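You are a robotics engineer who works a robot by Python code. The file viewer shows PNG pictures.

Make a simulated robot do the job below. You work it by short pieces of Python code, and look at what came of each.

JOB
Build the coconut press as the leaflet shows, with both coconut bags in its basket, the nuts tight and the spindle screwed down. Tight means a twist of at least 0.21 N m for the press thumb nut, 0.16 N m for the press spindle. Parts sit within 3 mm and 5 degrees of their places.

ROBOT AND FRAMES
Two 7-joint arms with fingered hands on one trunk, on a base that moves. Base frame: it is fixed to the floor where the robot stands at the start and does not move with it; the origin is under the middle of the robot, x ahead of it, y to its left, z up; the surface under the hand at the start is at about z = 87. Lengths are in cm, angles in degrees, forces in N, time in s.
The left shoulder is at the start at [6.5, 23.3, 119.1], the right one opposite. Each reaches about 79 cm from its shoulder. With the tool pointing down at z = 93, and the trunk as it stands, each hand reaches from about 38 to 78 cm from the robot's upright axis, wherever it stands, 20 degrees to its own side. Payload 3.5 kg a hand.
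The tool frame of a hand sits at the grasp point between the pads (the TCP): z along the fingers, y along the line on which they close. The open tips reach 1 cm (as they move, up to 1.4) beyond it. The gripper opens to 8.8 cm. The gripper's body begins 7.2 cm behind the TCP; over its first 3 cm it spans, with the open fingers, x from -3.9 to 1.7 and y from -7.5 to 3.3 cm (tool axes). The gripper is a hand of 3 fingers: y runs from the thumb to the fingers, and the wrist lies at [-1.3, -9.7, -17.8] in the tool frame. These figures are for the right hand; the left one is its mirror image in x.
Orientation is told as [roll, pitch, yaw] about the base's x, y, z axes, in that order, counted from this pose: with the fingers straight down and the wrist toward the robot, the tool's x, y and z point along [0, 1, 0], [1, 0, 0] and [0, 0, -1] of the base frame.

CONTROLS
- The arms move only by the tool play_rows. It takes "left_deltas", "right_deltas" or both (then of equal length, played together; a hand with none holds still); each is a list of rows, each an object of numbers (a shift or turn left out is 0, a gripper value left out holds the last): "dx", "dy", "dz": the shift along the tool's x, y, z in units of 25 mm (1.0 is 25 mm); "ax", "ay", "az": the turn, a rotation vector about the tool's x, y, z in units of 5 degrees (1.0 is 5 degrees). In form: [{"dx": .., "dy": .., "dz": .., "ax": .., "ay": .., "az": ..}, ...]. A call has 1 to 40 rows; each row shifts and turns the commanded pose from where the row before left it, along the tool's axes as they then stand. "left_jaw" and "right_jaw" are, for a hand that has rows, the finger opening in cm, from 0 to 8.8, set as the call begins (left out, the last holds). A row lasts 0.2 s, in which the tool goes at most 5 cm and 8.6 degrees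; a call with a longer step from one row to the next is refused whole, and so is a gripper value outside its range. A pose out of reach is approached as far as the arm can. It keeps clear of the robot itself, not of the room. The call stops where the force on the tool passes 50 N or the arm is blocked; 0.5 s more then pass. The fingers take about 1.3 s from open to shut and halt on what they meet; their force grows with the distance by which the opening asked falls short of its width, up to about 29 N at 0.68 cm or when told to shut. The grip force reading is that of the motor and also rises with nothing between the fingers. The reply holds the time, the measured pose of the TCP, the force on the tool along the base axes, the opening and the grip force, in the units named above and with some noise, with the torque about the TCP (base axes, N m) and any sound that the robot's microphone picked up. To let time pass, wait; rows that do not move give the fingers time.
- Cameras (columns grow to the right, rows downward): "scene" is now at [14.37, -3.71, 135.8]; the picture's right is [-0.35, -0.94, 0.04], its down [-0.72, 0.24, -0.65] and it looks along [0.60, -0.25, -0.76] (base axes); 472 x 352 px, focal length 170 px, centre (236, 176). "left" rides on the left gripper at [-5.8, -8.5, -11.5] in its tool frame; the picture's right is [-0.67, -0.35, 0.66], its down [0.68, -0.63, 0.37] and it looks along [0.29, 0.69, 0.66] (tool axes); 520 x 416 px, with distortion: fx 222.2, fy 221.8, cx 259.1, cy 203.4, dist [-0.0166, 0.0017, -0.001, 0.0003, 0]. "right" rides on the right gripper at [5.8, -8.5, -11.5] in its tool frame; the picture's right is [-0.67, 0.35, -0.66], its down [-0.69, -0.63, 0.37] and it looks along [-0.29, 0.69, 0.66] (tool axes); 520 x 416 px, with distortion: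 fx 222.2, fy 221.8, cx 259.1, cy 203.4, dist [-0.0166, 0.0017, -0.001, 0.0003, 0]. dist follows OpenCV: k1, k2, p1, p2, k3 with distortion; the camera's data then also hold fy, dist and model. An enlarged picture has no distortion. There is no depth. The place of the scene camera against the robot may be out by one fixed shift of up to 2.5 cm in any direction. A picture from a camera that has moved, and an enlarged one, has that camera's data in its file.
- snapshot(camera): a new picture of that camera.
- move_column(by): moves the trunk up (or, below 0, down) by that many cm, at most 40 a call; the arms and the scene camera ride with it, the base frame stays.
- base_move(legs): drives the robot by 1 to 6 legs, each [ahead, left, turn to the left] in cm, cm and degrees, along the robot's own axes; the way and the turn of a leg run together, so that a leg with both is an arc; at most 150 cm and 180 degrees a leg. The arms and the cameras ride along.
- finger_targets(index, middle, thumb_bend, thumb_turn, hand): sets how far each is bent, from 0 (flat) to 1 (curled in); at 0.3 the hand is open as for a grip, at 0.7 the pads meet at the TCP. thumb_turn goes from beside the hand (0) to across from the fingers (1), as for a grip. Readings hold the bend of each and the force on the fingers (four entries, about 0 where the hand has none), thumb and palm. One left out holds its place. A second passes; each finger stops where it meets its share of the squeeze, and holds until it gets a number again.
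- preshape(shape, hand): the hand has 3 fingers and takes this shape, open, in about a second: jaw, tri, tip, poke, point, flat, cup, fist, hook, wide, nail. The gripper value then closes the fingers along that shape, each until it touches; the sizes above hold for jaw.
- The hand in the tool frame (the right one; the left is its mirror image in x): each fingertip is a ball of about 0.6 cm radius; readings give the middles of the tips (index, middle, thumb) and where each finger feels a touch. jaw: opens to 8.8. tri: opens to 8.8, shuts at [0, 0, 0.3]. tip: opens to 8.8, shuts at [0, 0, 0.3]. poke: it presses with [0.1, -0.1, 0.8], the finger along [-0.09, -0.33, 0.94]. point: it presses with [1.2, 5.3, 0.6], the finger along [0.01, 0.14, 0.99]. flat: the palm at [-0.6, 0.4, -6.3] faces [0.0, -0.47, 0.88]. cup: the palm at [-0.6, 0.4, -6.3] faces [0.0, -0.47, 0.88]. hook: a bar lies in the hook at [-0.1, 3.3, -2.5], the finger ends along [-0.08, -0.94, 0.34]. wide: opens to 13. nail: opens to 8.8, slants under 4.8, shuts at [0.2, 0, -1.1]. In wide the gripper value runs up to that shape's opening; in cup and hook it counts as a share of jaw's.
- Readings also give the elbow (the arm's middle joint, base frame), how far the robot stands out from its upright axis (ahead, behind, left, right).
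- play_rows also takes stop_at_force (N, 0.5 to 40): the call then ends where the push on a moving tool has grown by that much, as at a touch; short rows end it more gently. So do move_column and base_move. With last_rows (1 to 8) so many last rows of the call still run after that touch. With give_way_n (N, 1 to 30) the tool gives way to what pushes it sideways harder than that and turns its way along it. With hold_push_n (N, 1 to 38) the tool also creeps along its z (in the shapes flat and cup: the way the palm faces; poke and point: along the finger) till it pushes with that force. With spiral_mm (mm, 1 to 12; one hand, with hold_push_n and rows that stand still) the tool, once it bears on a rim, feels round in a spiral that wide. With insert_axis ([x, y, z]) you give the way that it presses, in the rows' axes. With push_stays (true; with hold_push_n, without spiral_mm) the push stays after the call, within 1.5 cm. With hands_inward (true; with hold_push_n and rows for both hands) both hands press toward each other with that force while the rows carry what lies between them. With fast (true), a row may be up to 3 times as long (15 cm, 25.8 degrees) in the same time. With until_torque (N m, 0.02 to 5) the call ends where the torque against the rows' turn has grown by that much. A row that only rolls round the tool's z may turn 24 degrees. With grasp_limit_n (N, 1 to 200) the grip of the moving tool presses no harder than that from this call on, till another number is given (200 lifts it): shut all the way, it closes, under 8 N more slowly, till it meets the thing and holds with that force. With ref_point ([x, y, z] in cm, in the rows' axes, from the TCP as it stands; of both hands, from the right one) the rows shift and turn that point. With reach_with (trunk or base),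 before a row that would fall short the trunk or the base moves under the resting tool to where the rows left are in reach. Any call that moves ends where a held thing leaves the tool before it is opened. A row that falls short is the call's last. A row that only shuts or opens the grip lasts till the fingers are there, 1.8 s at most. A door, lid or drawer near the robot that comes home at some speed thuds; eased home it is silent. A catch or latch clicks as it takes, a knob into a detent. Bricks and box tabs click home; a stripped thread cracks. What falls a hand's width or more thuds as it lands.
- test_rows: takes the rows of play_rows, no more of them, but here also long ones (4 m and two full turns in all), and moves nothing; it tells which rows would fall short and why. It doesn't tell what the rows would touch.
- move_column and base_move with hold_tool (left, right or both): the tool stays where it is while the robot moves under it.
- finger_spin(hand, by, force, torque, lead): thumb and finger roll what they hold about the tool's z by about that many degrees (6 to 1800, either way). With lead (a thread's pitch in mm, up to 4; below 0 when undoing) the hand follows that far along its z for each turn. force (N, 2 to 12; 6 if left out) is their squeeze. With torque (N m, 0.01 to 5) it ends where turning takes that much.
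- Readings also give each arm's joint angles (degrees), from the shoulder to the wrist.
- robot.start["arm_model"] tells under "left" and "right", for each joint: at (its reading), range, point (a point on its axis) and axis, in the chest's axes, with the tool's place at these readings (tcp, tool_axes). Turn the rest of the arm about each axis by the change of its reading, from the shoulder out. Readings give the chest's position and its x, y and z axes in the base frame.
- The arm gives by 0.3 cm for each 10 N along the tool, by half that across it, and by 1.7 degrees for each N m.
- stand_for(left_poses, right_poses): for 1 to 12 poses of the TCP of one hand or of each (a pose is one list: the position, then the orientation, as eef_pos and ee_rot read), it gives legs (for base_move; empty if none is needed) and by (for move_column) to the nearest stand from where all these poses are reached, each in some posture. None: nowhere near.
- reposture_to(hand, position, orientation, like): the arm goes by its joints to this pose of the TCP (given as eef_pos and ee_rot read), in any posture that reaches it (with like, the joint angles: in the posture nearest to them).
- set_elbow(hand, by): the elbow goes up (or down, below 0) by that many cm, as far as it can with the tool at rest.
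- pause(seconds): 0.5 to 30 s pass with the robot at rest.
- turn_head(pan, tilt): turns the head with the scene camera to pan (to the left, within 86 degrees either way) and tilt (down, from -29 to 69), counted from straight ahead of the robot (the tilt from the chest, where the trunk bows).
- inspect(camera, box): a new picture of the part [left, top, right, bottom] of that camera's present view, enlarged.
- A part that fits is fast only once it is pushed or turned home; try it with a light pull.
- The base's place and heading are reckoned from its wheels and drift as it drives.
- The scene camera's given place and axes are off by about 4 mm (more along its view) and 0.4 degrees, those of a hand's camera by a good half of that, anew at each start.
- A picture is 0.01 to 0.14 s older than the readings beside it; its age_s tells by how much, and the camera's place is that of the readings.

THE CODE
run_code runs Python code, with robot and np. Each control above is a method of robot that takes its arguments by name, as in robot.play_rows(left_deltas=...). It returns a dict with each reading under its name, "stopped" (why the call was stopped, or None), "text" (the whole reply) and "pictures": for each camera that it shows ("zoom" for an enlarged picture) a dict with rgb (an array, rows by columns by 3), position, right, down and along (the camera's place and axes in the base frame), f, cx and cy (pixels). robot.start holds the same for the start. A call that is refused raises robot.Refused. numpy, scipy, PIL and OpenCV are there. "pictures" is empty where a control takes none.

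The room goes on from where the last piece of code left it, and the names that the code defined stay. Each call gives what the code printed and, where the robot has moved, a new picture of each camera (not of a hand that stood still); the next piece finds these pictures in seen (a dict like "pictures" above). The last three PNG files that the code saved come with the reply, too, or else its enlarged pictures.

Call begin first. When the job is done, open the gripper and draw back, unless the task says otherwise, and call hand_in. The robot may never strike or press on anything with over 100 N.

Request:
begin()

```text
The code runs in /workdir/runs/start0.
time: 0.0
left_eef_pos: [46.66, 0.39, 110.46]
left_ee_rot: [0.0, 0.1, 0.1]
left_ft_force: [0.1, 0.1, 0.5]
left_ft_torque: [0.01, -0.01, 0.01]
left_finger_gap: 8.78
left_finger_force: 0.0
left_shape: jaw
left_bend: [0.3, 0.3, 0.3, 0.97]
left_finger forces: [0.0, 0.0, 0.1, 0.1, 0.1, 0.0]
left_fingertips: [[-0.55, 4.83, 0.2], [0.88, 5.02, 0.33], [-0.08, -4.94, 0.15]]
left_joint angles: [101.8, 40.3, -66.7, 110.2, 105.9, -117.4, 128.7]
left_elbow: [35.18, 30.09, 125.5]
right_eef_pos: [39.15, -42.9, 116.02]
right_ee_rot: [0.1, -0.1, 0.1]
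right_ft_force: [-0.3, -0.4, 0.9]
right_ft_torque: [0.0, -0.01, -0.01]
right_finger_gap: 8.72
right_finger_force: 0.0
right_shape: jaw
right_bend: [0.3, 0.3, 0.3, 0.97]
right_finger forces: [0.1, 0.0, 0.1, 0.0, 0.1, 0.1]
right_fingertips: [[0.56, 4.92, 0.18], [-0.85, 5.02, 0.22], [-0.03, -4.97, 0.11]]
right_joint angles: [41.6, 137.0, -34.4, 118.0, 136.2, -50.8, 25.8]
right_elbow: [0.43, -46.1, 137.09]
trunk travel left (down, up): [-25.0, 20.5]
robot x, y, heading: [0.05, -0.01, 0.0]
stands out: [53.1, 23.0, 35.5, 53.3]
chest position: [0.62, -0.13, 117.25]
chest axes: [[0.9935, 0.0001, -0.1139], [0.0, 1.0, 0.0013], [0.1139, -0.0013, 0.9935]]
head pan, tilt: [-20.3, 43.3]
at 0 s; pictures: scene, right, left
```

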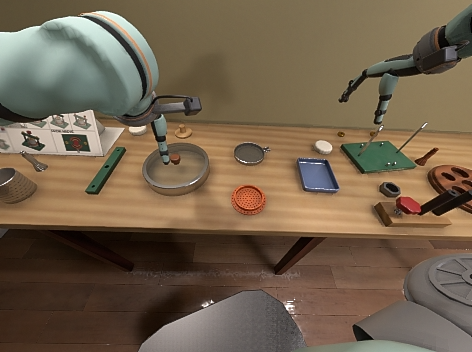

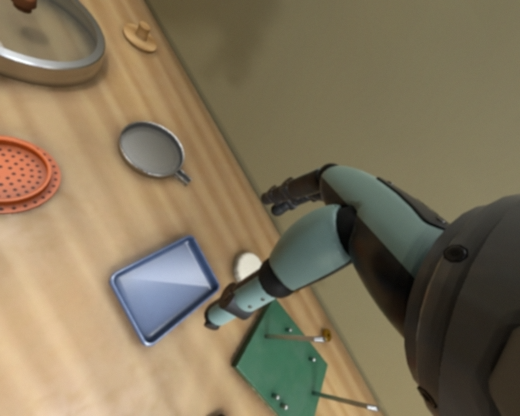

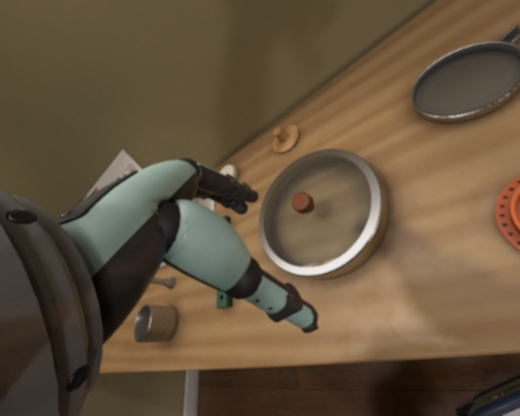

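```python
import os, time
from PIL import Image
print(robot.start.keys())
print(robot.start['arm_model'])
print({k:v for k,v in robot.start['pictures']['scene'].items() if k!='rgb'})
r=robot.inspect(camera='scene', box=[0,100,130,180])
r=robot.inspect(camera='scene', box=[110,110,280,220])
r=robot.inspect(camera='scene', box=[290,110,472,235])
print(r['text'])
```

```text
dict_keys(['stopped', 'text', 'time', 'left_eef_pos', 'left_ee_rot', 'left_ft_force', 'left_ft_torque', 'left_finger_gap', 'left_finger_force', 'left_shape', 'left_bend', 'left_finger forces', 'left_fingertips', 'left_joint angles', 'left_elbow', 'right_eef_pos', 'right_ee_rot', 'right_ft_force', 'right_ft_torque', 'right_finger_gap', 'right_finger_force', 'right_shape', 'right_bend', 'right_finger forces', 'right_fingertips', 'right_joint angles', 'right_elbow', 'trunk travel left (down, up)', 'robot x, y, heading', 'stands out', 'chest position', 'chest axes', 'head pan, tilt', 'pictures', 'arm_model'])
{'left': {'at': [101.76, 40.31, -66.67, 110.23, 105.9, -117.37, 128.74], 'range': [[-66.0, 170.0], [-23.0, 147.0], [-147.0, 147.0], [2.0, 144.0], [-164.0, 164.0], [-164.0, 164.0], [-172.0, 172.0]], 'point': [[3.72, 17.45, 0.07], [5.67, 23.48, 2.36], [13.8, 26.37, 5.04], [33.55, 30.4, 11.85], [35.74, 21.22, 13.57], [34.65, 1.87, 15.09], [38.44, 1.86, 11.11]], 'axis': [[0.0005, -0.9557, -0.2943], [-0.2059, -0.2881, 0.9352], [-0.8998, -0.32, -0.2967], [0.3415, -0.093, -0.9353], [0.0562, 0.9953, -0.0784], [-0.8343, 0.5413, -0.1047], [-0.6898, 0.0009, 0.724]], 'slides': [False, False, False, False, False, False, False], 'tcp': [46.32, 0.58, -1.45], 'tool_axes': [[-0.0005, 1.0, -0.0017], [0.9934, 0.0007, 0.1152], [0.1152, -0.0017, -0.9933]]}, 'right': {'at': [41.65, 137.0, -34.44, 118.04, 136.22, -50.83, 25.81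], 'range': [[-66.0, 170.0], [-23.0, 147.0], [-147.0, 147.0], [2.0, 144.0], [-164.0, 164.0], [-164.0, 164.0], [-172.0, 172.0]], 'point': [[3.72, -17.15, 0.12], [5.04, -23.74, 0.61], [2.04, -30.23, 6.14], [-2.24, -45.99, 19.77], [7.23, -46.76, 21.14], [26.42, -43.88, 19.99], [30.21, -43.89, 16.01]], 'axis': [[-0.0008, -0.955, 0.2967], [-0.7458, -0.1971, -0.6363], [-0.3319, -0.7183, 0.6115], [-0.0545, 0.6618, 0.7477], [0.9872, 0.1481, -0.0591], [0.6176, -0.78, -0.1008], [0.69, -0.0013, -0.7238]], 'slides': [False, False, False, False, False, False, False], 'tcp': [38.1, -42.64, 3.45], 'tool_axes': [[0.0006, 1.0, -0.0013], [0.9933, -0.0004, 0.1155], [0.1155, -0.0014, -0.9933]]}}
{'position': array([ 14.37,  -3.71, 135.8 ]), 'right': array([-0.3451, -0.9378,  0.0384]), 'down': array([-0.7221,  0.2392, -0.6492]), 'along': array([ 0.5996, -0.2517, -0.7597]), 'f': 170.1, 'cx': 236.0, 'cy': 176.0, 'age_s': 0.017}
2.59 times; it has an f, cx and cy of its own
at 0 s; pictures: 002_zoom.png, 003_zoom.png, 004_zoom.png
```

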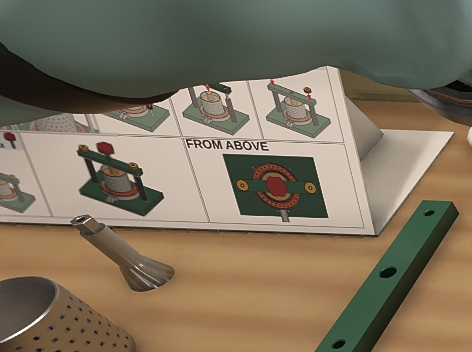

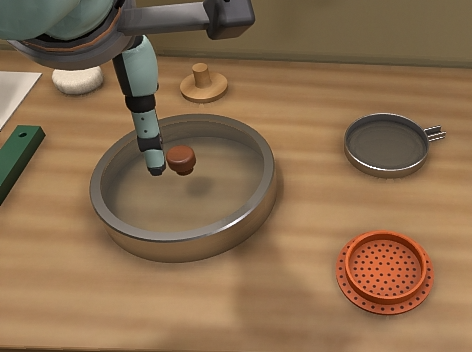

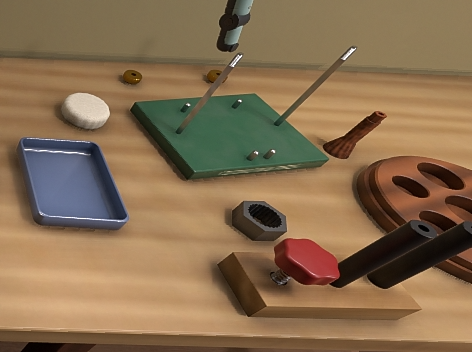

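```python
import cv2
from scipy.spatial.transform import Rotation as Rot
np.set_printoptions(precision=2, suppress=True, linewidth=160)
R0=np.array([[0,1,0],[1,0,0],[0,0,-1.]]).T
def Rm(rpy): return Rot.from_euler('xyz',rpy,degrees=True).as_matrix()@R0
def rpy_of(R): return Rot.from_matrix(R@R0.T).as_euler('xyz',degrees=True)
S={'last':robot.start}
def upd(r):
    S['last']=r; return r
def pose(h):
    r=S['last']; return np.array(r[h+'_eef_pos'],float), Rm(r[h+'_ee_rot'])
def mkrows(p0,Ra,p1,Rb,step=3.0,astep=7.0,n=None):
    dp=np.array(p1,float)-p0
    rv=Rot.from_matrix(Ra.T@Rb).as_rotvec()
    if n is None: n=int(max(1,np.ceil(np.linalg.norm(dp)/step),np.ceil(np.degrees(np.linalg.norm(rv))/astep)))
    rows=[];R=Ra.copy()
    for i in range(n):
        d=R.T@(dp/n)/2.5; a=np.degrees(rv/n)/5
        rows.append(dict(dx=float(d[0]),dy=float(d[1]),dz=float(d[2]),ax=float(a[0]),ay=float(a[1]),az=float(a[2])))
        R=R@Rot.from_rotvec(rv/n).as_matrix()
    return rows
def brief(r,h=None):
    for hh in ([h] if h else ['left','right']):
        print(hh,'pos',r[hh+'_eef_pos'],'rot',r[hh+'_ee_rot'],'F',r[hh+'_ft_force'],'T',r[hh+'_ft_torque'],'gap',r[hh+'_finger_gap'],'gf',r[hh+'_finger_force'],'elb',r[hh+'_elbow'])
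    if r['stopped']: print('STOPPED',r['stopped'])
def test(h,p,rpy=None):
    p0,Ra=pose(h); Rb=Ra if rpy is None else Rm(rpy)
    r=robot.test_rows(**{h+'_deltas':mkrows(p0,Ra,p,Rb,step=4.5,astep=8)})
    print(r['text']); return r
test('left',[40,42,125],[0,0,0])
```

```text
every row is in reach
left fingertips at the last pose, as now bent (base frame): [[44.9, 41.5, 124.9], [45.0, 42.9, 124.8], [35.0, 42.0, 125.0]]
at 0 s; pictures: scene
```

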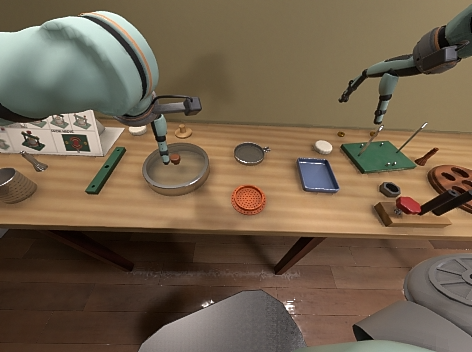

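```python
def move(h,p=None,rpy=None,step=3.0,astep=7.0,jaw=None,R=None,n=None,quiet=False,extra=0,**kw):
    p0,Ra=pose(h)
    Rb=R if R is not None else (Ra if rpy is None else Rm(rpy))
    if p is None: p=p0
    rows=mkrows(p0,Ra,p,Rb,step,astep,n)+[{'dx':0}]*extra
    while rows:
        a={h+'_deltas':rows[:40]}; rows=rows[40:]
        if jaw is not None: a[h+'_jaw']=jaw
        r=upd(robot.play_rows(**a,**kw))
        if r['stopped']: break
    if not quiet: brief(r,h)
    return r
r=move('left',[36,48,120],[0,0,0])
r=upd(robot.turn_head(pan=25,tilt=40))
print(r['text'])
```

```text
left pos [36.11, 47.88, 120.16] rot [-0.1, 0.1, 0.1] F [0.0, 0.1, 0.6] T [0.02, -0.01, -0.01] gap 8.78 gf 0.0 elb [-1.81, 49.63, 131.28]
time: 6.1
left_eef_pos: [36.12, 47.88, 120.15]
left_ee_rot: [-0.1, 0.1, 0.1]
left_ft_force: [-0.5, -0.4, 1.0]
left_ft_torque: [-0.01, 0.0, 0.02]
left_finger_gap: 8.78
left_finger_force: 0.0
left_shape: jaw
left_bend: [0.3, 0.3, 0.3, 0.97]
left_finger forces: [0.1, 0.0, 0.1, 0.0, 0.1, 0.0]
left_fingertips: [[-0.55, 4.83, 0.2], [0.88, 5.02, 0.33], [-0.08, -4.94, 0.15]]
left_joint angles: [76.3, 131.6, -55.8, 111.4, 137.8, -75.1, 27.7]
left_elbow: [-1.81, 49.63, 131.28]
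right_eef_pos: [39.18, -42.68, 116.14]
right_ee_rot: [0.1, 0.0, 0.1]
right_ft_force: [-0.5, -0.3, 0.3]
right_ft_torque: [-0.01, -0.02, 0.03]
right_finger_gap: 8.73
right_finger_force: 0.0
right_shape: jaw
right_bend: [0.3, 0.3, 0.3, 0.97]
right_finger forces: [0.0, 0.2, 0.0, 0.1, 0.0, 0.0]
right_fingertips: [[0.56, 4.92, 0.18], [-0.85, 5.02, 0.22], [-0.03, -4.97, 0.11]]
right_joint angles: [41.3, 136.7, -34.1, 117.7, 136.3, -51.0, 25.9]
right_elbow: [0.66, -46.01, 137.3]
trunk travel left (down, up): [-25.0, 20.5]
robot x, y, heading: [0.05, -0.01, 0.0]
stands out: [45.5, 23.0, 56.9, 53.2]
chest position: [0.65, -0.02, 117.2]
chest axes: [[0.9936, 0.0, -0.1132], [0.0, 1.0, -0.0002], [0.1132, 0.0002, 0.9936]]
head pan, tilt: [25.0, 40.0]
at 6 s; pictures: scene, left
```

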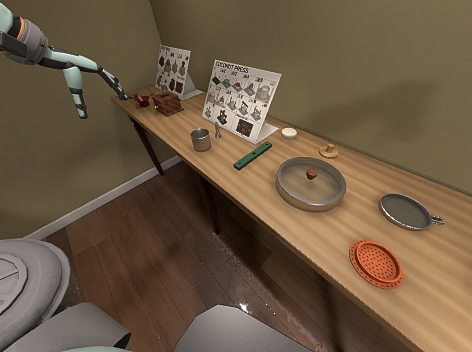

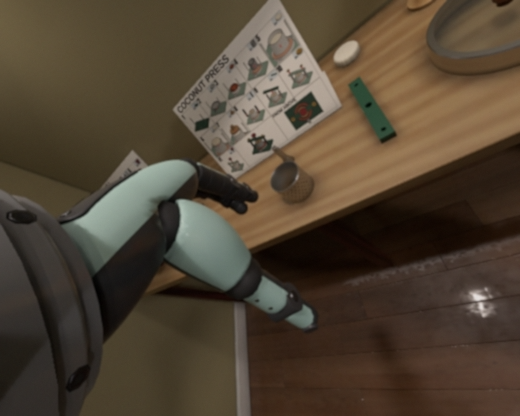

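```python
r=robot.inspect(camera='scene', box=[190,55,305,145])
r=robot.inspect(camera='left', box=[170,0,345,180])
r=robot.inspect(camera='scene', box=[105,38,215,120])
```

```text
at 6 s; pictures: 010_zoom.png, 011_zoom.png, 012_zoom.png
```

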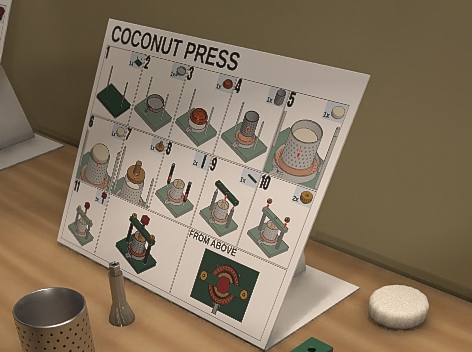

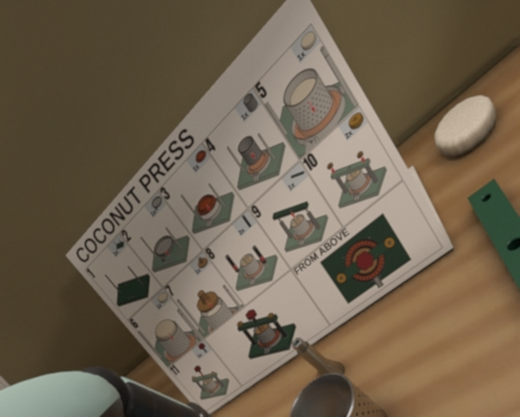

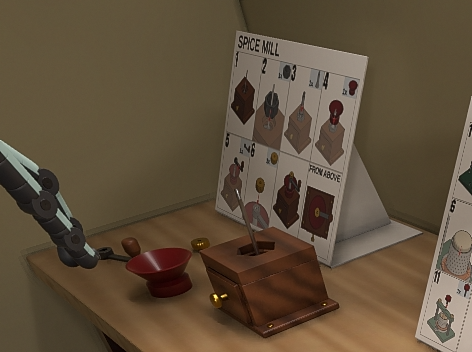

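```python
def ray(pic,u,v):
    f=pic['f']; fy=pic.get('fy',f)
    if 'dist' in pic and pic['dist'] is not None and np.any(pic['dist']):
        K=np.array([[f,0,pic['cx']],[0,fy,pic['cy']],[0,0,1.]])
        x,y=cv2.undistortPoints(np.array([[[u,v]]],float),K,np.array(pic['dist'],float))[0,0]
    else: x,y=(u-pic['cx'])/f,(v-pic['cy'])/fy
    d=x*np.array(pic['right'])+y*np.array(pic['down'])+np.array(pic['along'])
    return np.array(pic['position'],float),d/np.linalg.norm(d)
def onz(pic,u,v,z=87):
    o,d=ray(pic,u,v); return o+d*(z-o[2])/d[2]
def proj(pic,P):
    P=np.atleast_2d(np.array(P,float))-np.array(pic['position'])
    z=P@np.array(pic['along']); x=P@np.array(pic['right'])/z; y=P@np.array(pic['down'])/z
    if 'dist' in pic and pic['dist'] is not None and np.any(pic['dist']):
        k1,k2,p1,p2,k3=pic['dist']; r2=x*x+y*y; c=1+k1*r2+k2*r2**2+k3*r2**3
        x,y=x*c+2*p1*x*y+p2*(r2+2*x*x), y*c+p1*(r2+2*y*y)+2*p2*x*y
    return np.stack([pic['f']*x+pic['cx'],pic.get('fy',pic['f'])*y+pic['cy']],-1)
def tri(obs):
    A=np.zeros((3,3));b=np.zeros(3);rs=[]
    for pic,u,v in obs:
        o,d=ray(pic,u,v);M=np.eye(3)-np.outer(d,d);A+=M;b+=M@o;rs.append((o,M))
    P=np.linalg.solve(A,b)
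    return P,[round(float(np.linalg.norm(M@(P-o))),2) for o,M in rs]
p=seen['scene']; print({k:v for k,v in seen['left'].items() if k!='rgb'})
for n,(u,v) in dict(leafL=(203,118),leafR=(254,143),basket=(202,146),edge1=(200,175),edge2=(400,328),back1=(330,138),back2=(460,190)).items(): print(n,onz(p,u,v))
p=robot.start['pictures']['scene']
for n,(u,v) in dict(edge1=(5,228),edge2=(460,236),back1=(200,120),back2=(440,129),base=(378,160),orange=(248,201),pan=(249,156),beam=(106,172),bag1=(138,131),bag2=(323,149),plunger=(183,134),nut1=(341,135),nut2=(373,135),holder=(415,220)).items(): print(n,onz(p,u,v))
r=upd(robot.turn_head(pan=-55,tilt=40))
```

```text
{'position': array([ 27.5 ,  41.97, 131.62]), 'right': array([-0.35, -0.67, -0.65]), 'down': array([-0.63,  0.69, -0.36]), 'along': array([ 0.69,  0.29, -0.66]), 'f': 222.2, 'cx': 259.1, 'cy': 203.4, 'fy': 221.8, 'dist': array([-0.02,  0.  , -0.  ,  0.  ,  0.  ]), 'model': 'radial', 'age_s': 0.041}
leafL [94.27 66.55 87.  ]
leafR [80.76 28.03 87.  ]
basket [69.21 51.11 87.  ]
edge1 [51.67 40.78 87.  ]
edge2 [ 29.52 -23.81  87.  ]
back1 [98.05 -5.33 87.  ]
back2 [ 80.05 -48.16  87.  ]
edge1 [55.31 49.18 87.  ]
edge2 [  8.67 -76.66  87.  ]
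back1 [ 94.55 -15.33  87.  ]
back2 [  49.56 -135.47   87.  ]
base [ 42.15 -81.1   87.  ]
orange [ 41.23 -19.89  87.  ]
pan [ 61.57 -28.92  87.  ]
beam [69.89 25.26 87.  ]
bag1 [93.52 14.31 87.  ]
bag2 [ 55.56 -62.65  87.  ]
plunger [85.05 -5.19 87.  ]
nut1 [ 61.58 -78.51  87.  ]
nut2 [ 56.64 -94.5   87.  ]
holder [ 17.1  -68.43  87.  ]
at 8 s; pictures: scene
```

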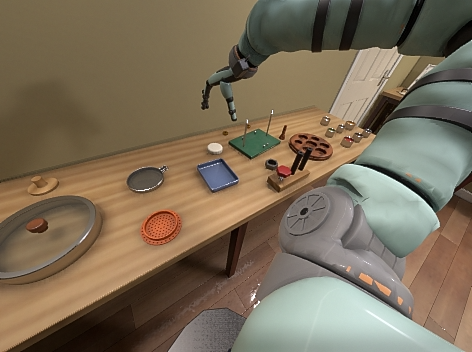

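```python
r=upd(robot.base_move(legs=[[-3,0,-20.3],[0,72,0]]))
print(r['text'])
r=upd(robot.turn_head(pan=0,tilt=30))
```

```text
time: 13.5
left_eef_pos: [71.68, 97.86, 120.12]
left_ee_rot: [0.1, 0.2, -20.8]
left_ft_force: [0.2, 0.3, 0.3]
left_ft_torque: [0.01, 0.04, 0.0]
left_finger_gap: 8.78
left_finger_force: 0.0
left_shape: jaw
left_bend: [0.3, 0.3, 0.3, 0.97]
left_finger forces: [0.1, 0.1, 0.0, 0.1, 0.0, 0.0]
left_fingertips: [[-0.55, 4.83, 0.2], [0.88, 5.02, 0.33], [-0.08, -4.94, 0.15]]
left_joint angles: [76.3, 131.5, -55.8, 111.4, 137.8, -75.1, 27.8]
left_elbow: [36.94, 112.88, 131.51]
right_eef_pos: [42.39, 11.96, 116.22]
right_ee_rot: [0.0, 0.1, -20.9]
right_ft_force: [-0.3, 0.7, -0.2]
right_ft_torque: [0.05, -0.01, -0.01]
right_finger_gap: 8.73
right_finger_force: 0.1
right_shape: jaw
right_bend: [0.3, 0.3, 0.3, 0.97]
right_finger forces: [0.1, 0.0, 0.1, 0.1, 0.1, 0.1]
right_fingertips: [[0.56, 4.92, 0.18], [-0.85, 5.02, 0.22], [-0.03, -4.97, 0.11]]
right_joint angles: [41.3, 136.7, -34.1, 117.7, 136.3, -51.0, 25.9]
right_elbow: [5.29, 22.46, 137.33]
trunk travel left (down, up): [-25.0, 20.5]
robot x, y, heading: [21.16, 65.65, -21.0]
stands out: [45.5, 25.2, 57.0, 53.1]
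chest position: [21.4, 65.79, 117.3]
chest axes: [[0.9283, -0.3541, -0.1132], [0.3563, 0.9344, -0.0008], [0.106, -0.0396, 0.9936]]
head pan, tilt: [-55.1, 40.0]
at 15 s; pictures: scene, right, left
```

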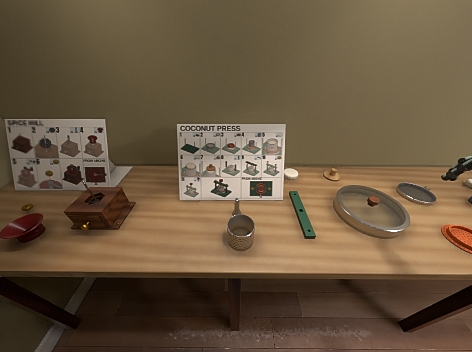

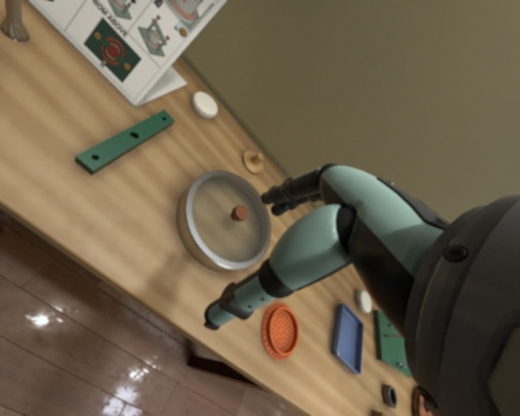

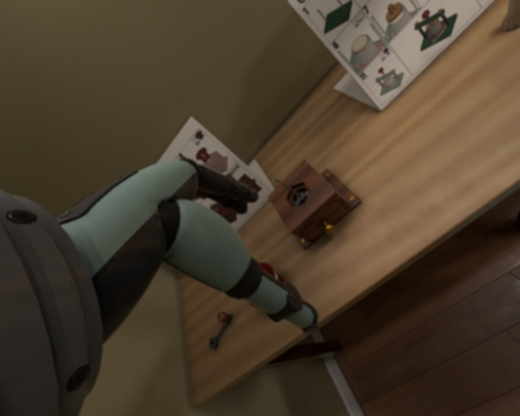

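```python
def zoom(cam,box):
    r=robot.inspect(camera=cam,box=[float(b) for b in box]); return r['pictures']['zoom']
def save(img,name,s=1):
    im=Image.fromarray(np.asarray(img).astype(np.uint8))
    if s!=1: im=im.resize((int(im.width*s),int(im.height*s)),Image.LANCZOS)
    im.save(name)
zs=[zoom('scene',b) for b in ([172,120,238,168],[226,120,292,168],[172,156,238,204],[226,156,292,204])]
print([z['rgb'].shape for z in zs])
save(np.vstack([np.hstack([zs[0]['rgb'],zs[1]['rgb']]),np.hstack([zs[2]['rgb'],zs[3]['rgb']])]),'leaf.png',1.6)
```

```text
[(352, 472, 3), (352, 472, 3), (352, 472, 3), (352, 472, 3)]
at 15 s; pictures: leaf.png
```

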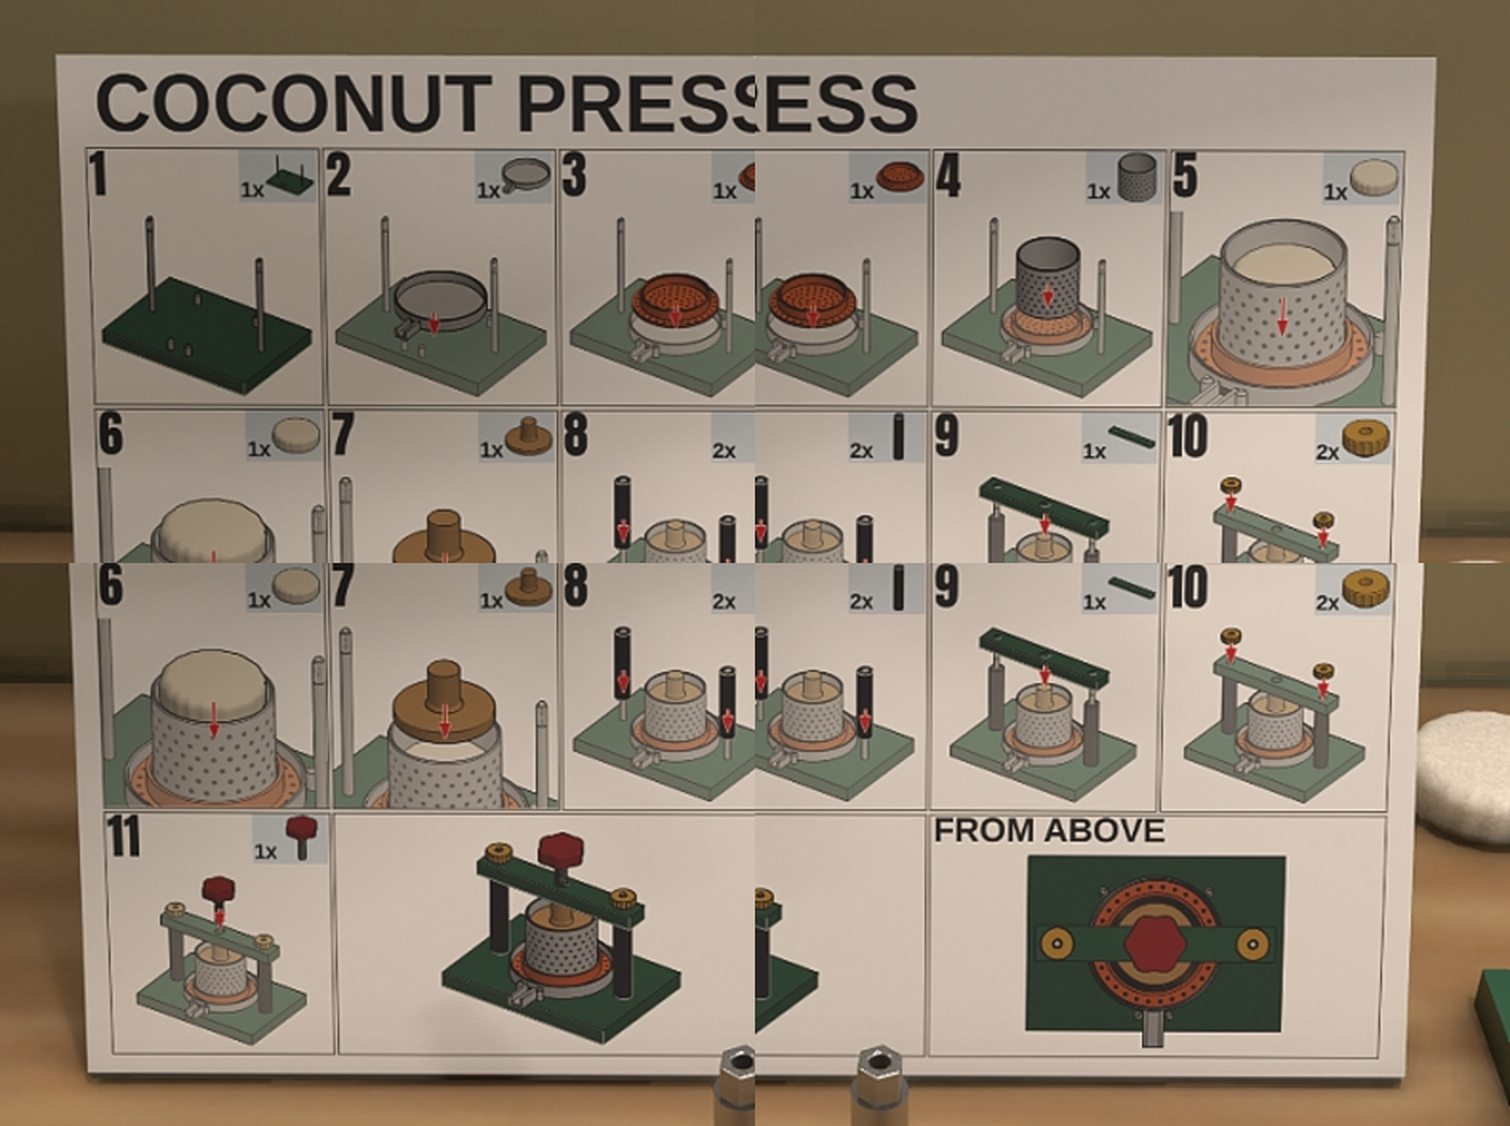

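```python
TH=20.5
W=Rot.from_euler('z',TH,degrees=True).as_matrix()   # base -> table frame
def pose(h):
    r=S['last']; return W@np.array(r[h+'_eef_pos'],float), W@Rm(r[h+'_ee_rot'])
def cv(pic):
    if pic.get('W'): return pic
    q=dict(pic)
    for k in ('position','right','down','along'): q[k]=W@np.array(pic[k],float)
    q['W']=True; return q
def brief(r,h=None):
    for hh in ([h] if h else ['left','right']):
        p=W@np.array(r[hh+'_eef_pos']); R=W@Rm(r[hh+'_ee_rot'])
        print(hh,'pos',p,'rot',rpy_of(R),'F',W@np.array(r[hh+'_ft_force']),'T',W@np.array(r[hh+'_ft_torque']),'gap',r[hh+'_finger_gap'],'gf',r[hh+'_finger_force'],'ff',r[hh+'_finger forces'],'elb',W@np.array(r[hh+'_elbow']))
    if r['stopped']: print('STOPPED',r['stopped'])
    for l in r['text'].split('\n'):
        if any(w in l for w in ('sound','heard','short','touch','note','felt','roll')): print('  >',l)
def where():
    r=S['last']; x,y,hd=r['robot x, y, heading']; p=W@np.array([x,y,0]); print('robot',p[:2],hd+TH,'chest z',r['chest position'][2],'travel',r['trunk travel left (down, up)']); return p[:2],hd+TH
def zoom(cam,box):
    r=robot.inspect(camera=cam,box=[float(b) for b in box]); return cv(r['pictures']['zoom'])
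def snap(cam):
    r=robot.snapshot(camera=cam); return cv(r['pictures'][cam])
def head(pan,tilt): return upd(robot.turn_head(pan=pan,tilt=tilt))
where(); brief(S['last'])
sc=snap('scene')
print(sc['position'])
z1=zoom('scene',[205,192,283,255]); z2=zoom('scene',[270,160,380,243])
for n,(u,v) in dict(e1=(20,275),e2=(460,276),basket=(240,240),beam1=(293,193),beam2=(309,236),bag=(291,175),pl=(333,176),b1=(140,166),b2=(400,166)).items(): print(n,onz(sc,u,v))
```

```text
robot [-3.18 68.89] -0.5 chest z 117.25 travel [-25.0, 20.5]
left pos [ 32.93 116.69 120.17] rot [ 0.1  0.2 -0.3] F [-0.15 -0.16 -0.5 ] T [0.03 0.   0.  ] gap 8.78 gf 0.0 ff [0.1, 0.1, 0.0, 0.1, 0.0, 0.1] elb [ -4.93 118.67 131.51]
right pos [ 35.39  25.98 116.13] rot [ 0.1  0.1 -0.4] F [-0.65  0.61 -0.2 ] T [ 0.   -0.03  0.03] gap 8.73 gf 0.0 ff [0.1, 0.1, 0.1, 0.0, 0.0, 0.0] elb [ -2.91  22.89 137.33]
[ 12.84  68.96 138.06]
e1 [ 35.31 129.77  87.  ]
e2 [34.09  5.75 87.  ]
basket [45.85 67.35 87.  ]
beam1 [68.96 43.16 87.  ]
beam2 [47.19 43.72 87.  ]
bag [82.51 40.41 87.  ]
pl [81.5  19.43 87.  ]
b1 [ 91.47 120.96  87.  ]
b2 [ 90.42 -21.64  87.  ]
at 15 s; pictures: 023_zoom.png, 024_zoom.png
```

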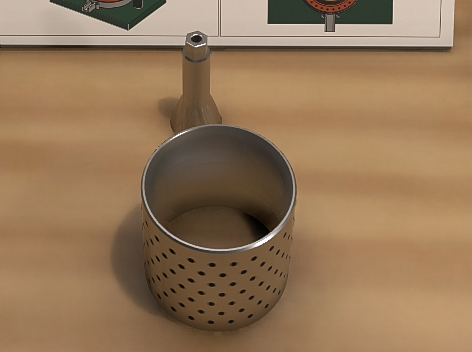

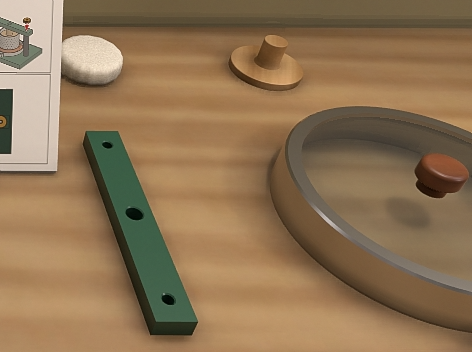

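```python
def drive(u,v,hd=0,**kw):
    (p,h0)=where(); d=np.array([u,v])-p
    c,s=np.cos(np.radians(h0)),np.sin(np.radians(h0))
    leg=[float(c*d[0]+s*d[1]),float(-s*d[0]+c*d[1]),float(hd-h0)]
    r=upd(robot.base_move(legs=[leg],**kw)); 
    if r['stopped']: print('STOPPED',r['stopped'])
    where(); return r
r=drive(-3,-58)
r=head(0,69); a=snap('scene')
r=head(0,42); b=snap('scene')
save(np.hstack([a['rgb'],b['rgb']]),'two.png',1.5)
print(r['stands out'])
```

```text
robot [-3.18 68.89] -0.5 chest z 117.25 travel [-25.0, 20.5]
robot [ -2.82 -57.3 ] -1.0 chest z 117.3 travel [-25.0, 20.5]
[45.5, 25.3, 56.9, 53.2]
at 25 s; pictures: scene, right, left, two.png
```

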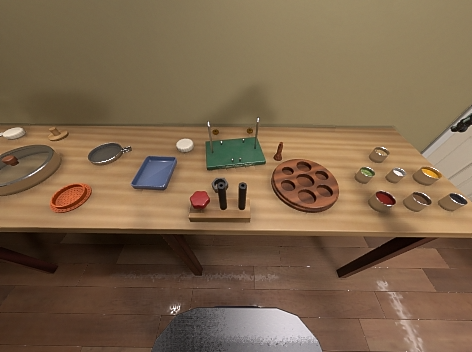

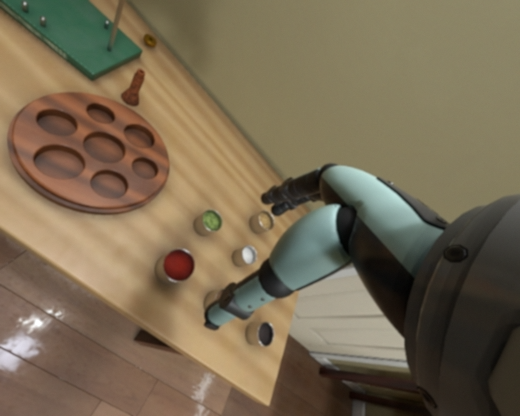

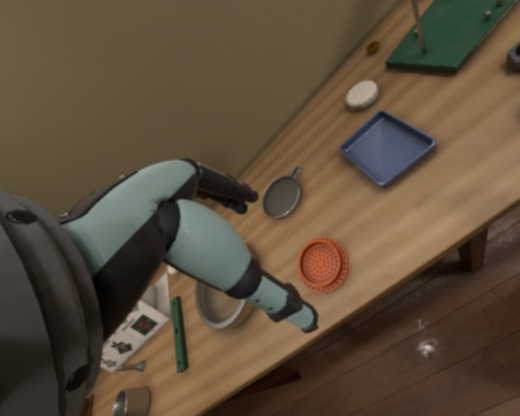

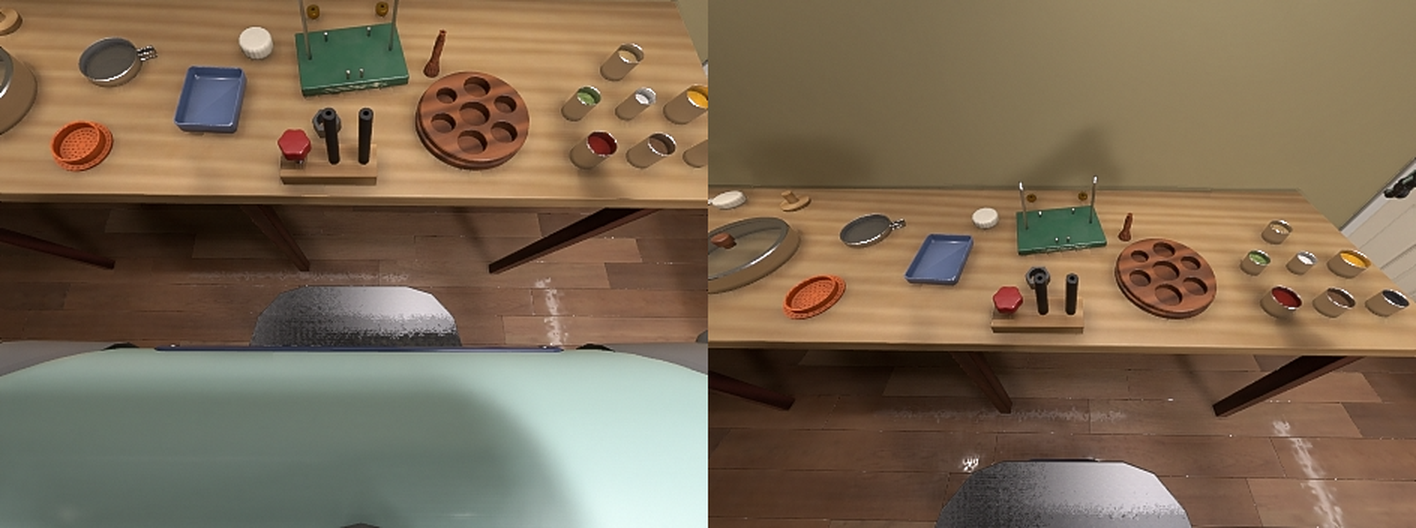

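```python
sc=snap('scene')
z1=zoom('scene',[190,110,280,177]); z2=zoom('scene',[175,168,265,235]); z3=zoom('scene',[40,135,150,217])
for n,(u,v) in dict(e1=(20,228),e2=(460,236),b1=(140,125),b2=(380,127)).items(): print(n,onz(sc,u,v))
print('legs',onz(sc,198,274,0),onz(sc,338,276,0),onz(sc,55,271,0))
for z in (30,50,70,80): print(z,onz(sc,236,307,z))
save(np.vstack([np.hstack([z1['rgb'],z2['rgb']]),np.hstack([z3['rgb'],sc['rgb']])]),'four.png',1.6)
```

```text
e1 [36.05  7.39 87.  ]
e2 [  31.  -123.4   87. ]
b1 [92.34 -8.81 87.  ]
b2 [  88.05 -133.23   87.  ]
legs [ 40.81 -31.16   0.  ] [  37.61 -129.57    0.  ] [44.73 71.14  0.  ]
30 [ 19.7  -57.59  30.  ]
50 [ 18.33 -57.55  50.  ]
70 [ 16.96 -57.52  70.  ]
80 [ 16.27 -57.5   80.  ]
at 25 s; pictures: four.png
```

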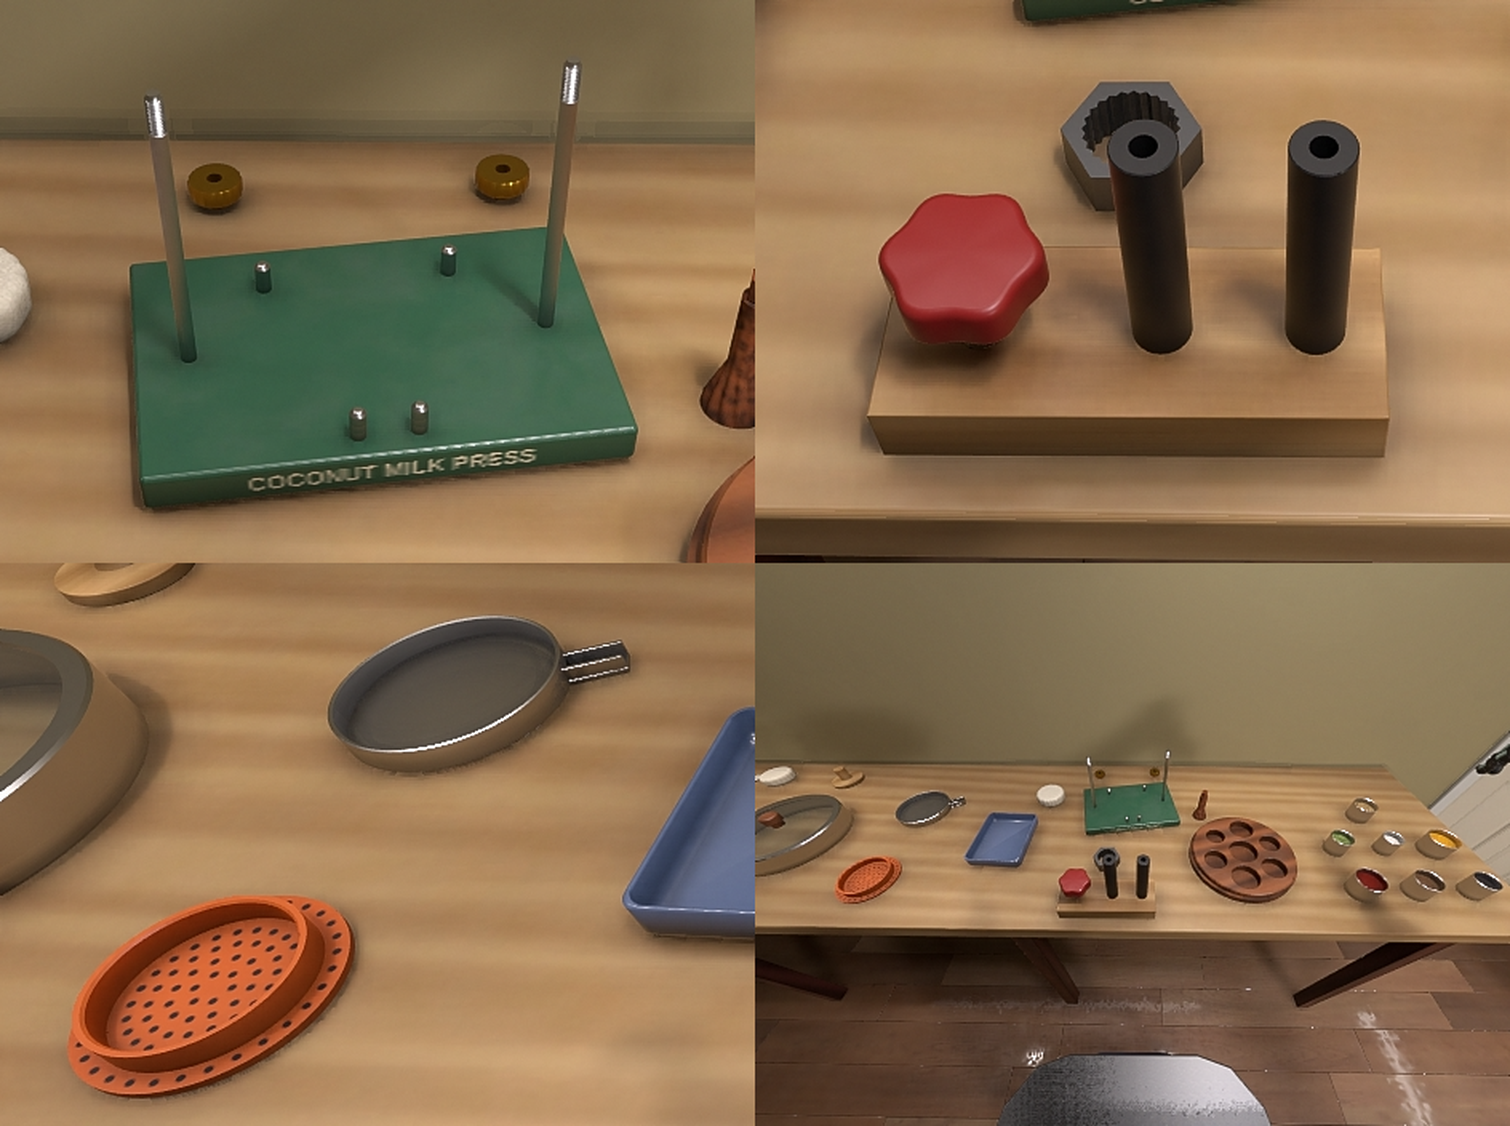

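```python
r=drive(6,-57,-2)
def test(h,p,rpy=None,R=None):
    p0,Ra=pose(h); Rb=R if R is not None else (Ra if rpy is None else Rm(rpy))
    r=robot.test_rows(**{h+'_deltas':mkrows(p0,Ra,p,Rb,step=4.5,astep=8)})
    print(r['text'].split('\n')[0:3]); return r
brief(S['last'])
test('right',[58,-66,108],[0,0,0])
test('right',[67,-57,92],[0,0,0])
test('left',[67,-57,92],[0,0,0])
test('right',[82,-63,88],[0,0,0])
```

```text
robot [ -2.83 -57.28] -1.0 chest z 117.3 travel [-25.0, 20.5]
robot [  6.5  -57.09] -2.1000000000000014 chest z 117.29 travel [-24.9, 20.5]
left pos [ 43.99 -10.58 120.02] rot [ 0.   0.2 -2. ] F [-0.53 -0.3   0.4 ] T [ 0.02 -0.03  0.01] gap 8.78 gf 0.1 ff [0.0, 0.1, 0.0, 0.1, 0.0, 0.1] elb [  6.15  -7.48 131.32]
right pos [  43.8  -101.33  116.08] rot [ 0.   0.2 -2.1] F [-0.68  1.24 -0.3 ] T [ 0.01 -0.04  0.  ] gap 8.73 gf 0.2 ff [0.1, 0.1, 0.0, 0.0, 0.1, 0.1] elb [   5.18 -103.57  137.31]
['every row is in reach', 'right fingertips at the last pose, as now bent (base frame): [[35.8, -83.3, 108.1], [35.4, -84.6, 108.0], [26.3, -80.3, 108.2]]']
['every row is in reach', 'right fingertips at the last pose, as now bent (base frame): [[47.4, -78.0, 92.2], [47.0, -79.4, 92.1], [38.0, -75.0, 92.2]]']
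['every row is in reach', 'left fingertips at the last pose, as now bent (base frame): [[47.1, -79.0, 91.9], [47.7, -77.8, 91.8], [38.0, -75.1, 92.0]]']
['right hand would fall short: row 13, 14 (row 13: the arm is stretched; short by 1.4 cm and 0.0 degrees; the last pose is in reach with the trunk moved by -20.0 cm; with reach_with the robot looks for a place from which the rows are in reach)', 'right fingertips at the last pose, as now bent (base frame): [[59.3, -88.9, 88.2], [58.9, -90.2, 88.1], [49.9, -85.9, 88.3]]']
at 26 s; pictures: scene, right, left
```

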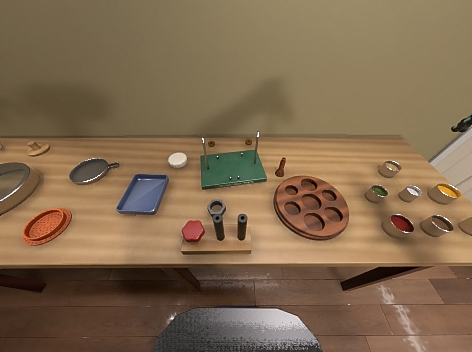

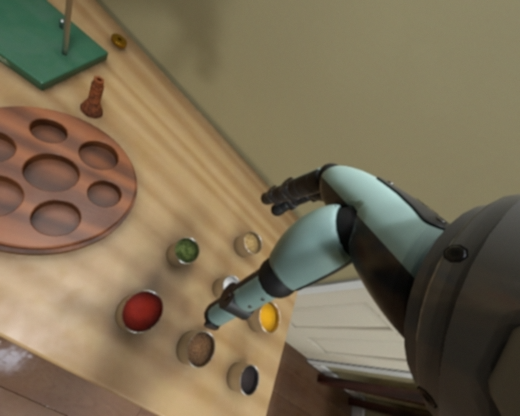

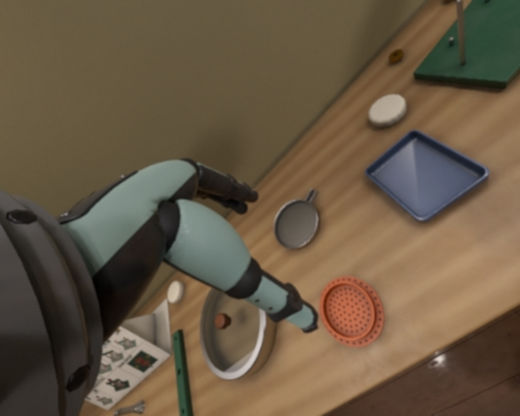

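```python
SZ={'scene':(472,352),'left':(520,416),'right':(520,416)}
def zoomP(cam,P,rad,base=None):
    """enlarged picture round world point P, about rad cm to each side"""
    b=base if base is not None else snap(cam)
    c=proj(b,P)[0]; dist=(np.array(P)-b['position'])@b['along']
    w,h=SZ[cam]; hh=max(rad*b['f']/dist,h/12); hw=hh*w/h
    cx=np.clip(c[0],min(hw,w/2),max(w-hw,w/2)); cy=np.clip(c[1],min(hh,h/2),max(h-hh,h/2))
    z=zoom(cam,[max(0,cx-hw),max(0,cy-hh),min(w,cx+hw),min(h,cy+hh)])
    z['cam']=cam; z['base']={k:v for k,v in b.items() if k!='rgb'}
    if cam!='scene': z['tcp']=pose(cam)
    return z
def mosaic(imgs,name,cols=2,s=1):
    ims=[np.asarray(i['rgb'] if isinstance(i,dict) else i) for i in imgs]
    H=max(i.shape[0] for i in ims); Wd=max(i.shape[1] for i in ims)
    rows=(len(ims)+cols-1)//cols
    M=np.zeros((rows*H,cols*Wd,3),np.uint8)
    for k,i in enumerate(ims): M[(k//cols)*H:(k//cols)*H+i.shape[0],(k%cols)*Wd:(k%cols)*Wd+i.shape[1]]=i
    save(M,name,s)
views=[]
def view(h,p,rpy,P=(67,-56,91),rad=13):
    r=move(h,p,rpy,quiet=True,extra=2)
    if r['stopped']: print('STOP',r['stopped'])
    b=snap(h); b['cam']=h; b['tcp']=pose(h)
    z=zoomP(h,P,rad,b); views.append((b,z)); return b,z
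t=time.time()
move('right',[50,-80,114],[0,0,0])
for p,o in [([60,-68,108],[0,0,0]),([62,-70,108],[0,15,35]),([58,-56,108],[0,15,-25]),([52,-66,108],[0,0,15])]:
    view('right',p,o)
print(time.time()-t)
print({k:v for k,v in views[-1][1].items() if k not in('rgb','base')})
print({k:v for k,v in views[-1][0].items() if k not in('rgb','base')})
mosaic([v[1] for v in views],'m.png',2,1.4)
```

```text
right pos [ 49.94 -79.98 114.36] rot [ 0.1 -0.2 -0.2] F [-0.44  0.05 -0.2 ] T [-0.01 -0.01 -0.03] gap 8.73 gf 0.0 ff [0.0, 0.1, 0.1, 0.0, 0.1, 0.0] elb [ 18.16 -98.63 140.27]
13.830823183059692
{'position': array([ 45.67, -68.61, 122.84]), 'right': array([ 0.35, -0.67,  0.66]), 'down': array([-0.63, -0.69, -0.37]), 'along': array([ 0.7 , -0.28, -0.66]), 'f': 501.1, 'cx': 599.5, 'cy': 371.8, 'age_s': 0.044, 'W': True, 'cam': 'right', 'tcp': (array([ 54.42, -74.45, 111.34]), array([[-0.01,  1.  ,  0.  ],
       [ 1.  ,  0.01, -0.  ],
       [-0.  ,  0.  , -1.  ]]))}
{'position': array([ 45.67, -68.61, 122.84]), 'right': array([ 0.35, -0.67,  0.66]), 'down': array([-0.63, -0.69, -0.37]), 'along': array([ 0.7 , -0.28, -0.66]), 'f': 222.2, 'cx': 259.1, 'cy': 203.4, 'fy': 221.8, 'dist': array([-0.02,  0.  , -0.  ,  0.  ,  0.  ]), 'model': 'radial', 'age_s': 0.044, 'W': True, 'cam': 'right', 'tcp': (array([ 54.42, -74.45, 111.34]), array([[-0.01,  1.  ,  0.  ],
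       [ 1.  ,  0.01, -0.  ],
       [-0.  ,  0.  , -1.  ]]))}
at 33 s; pictures: scene, right, m.png
```

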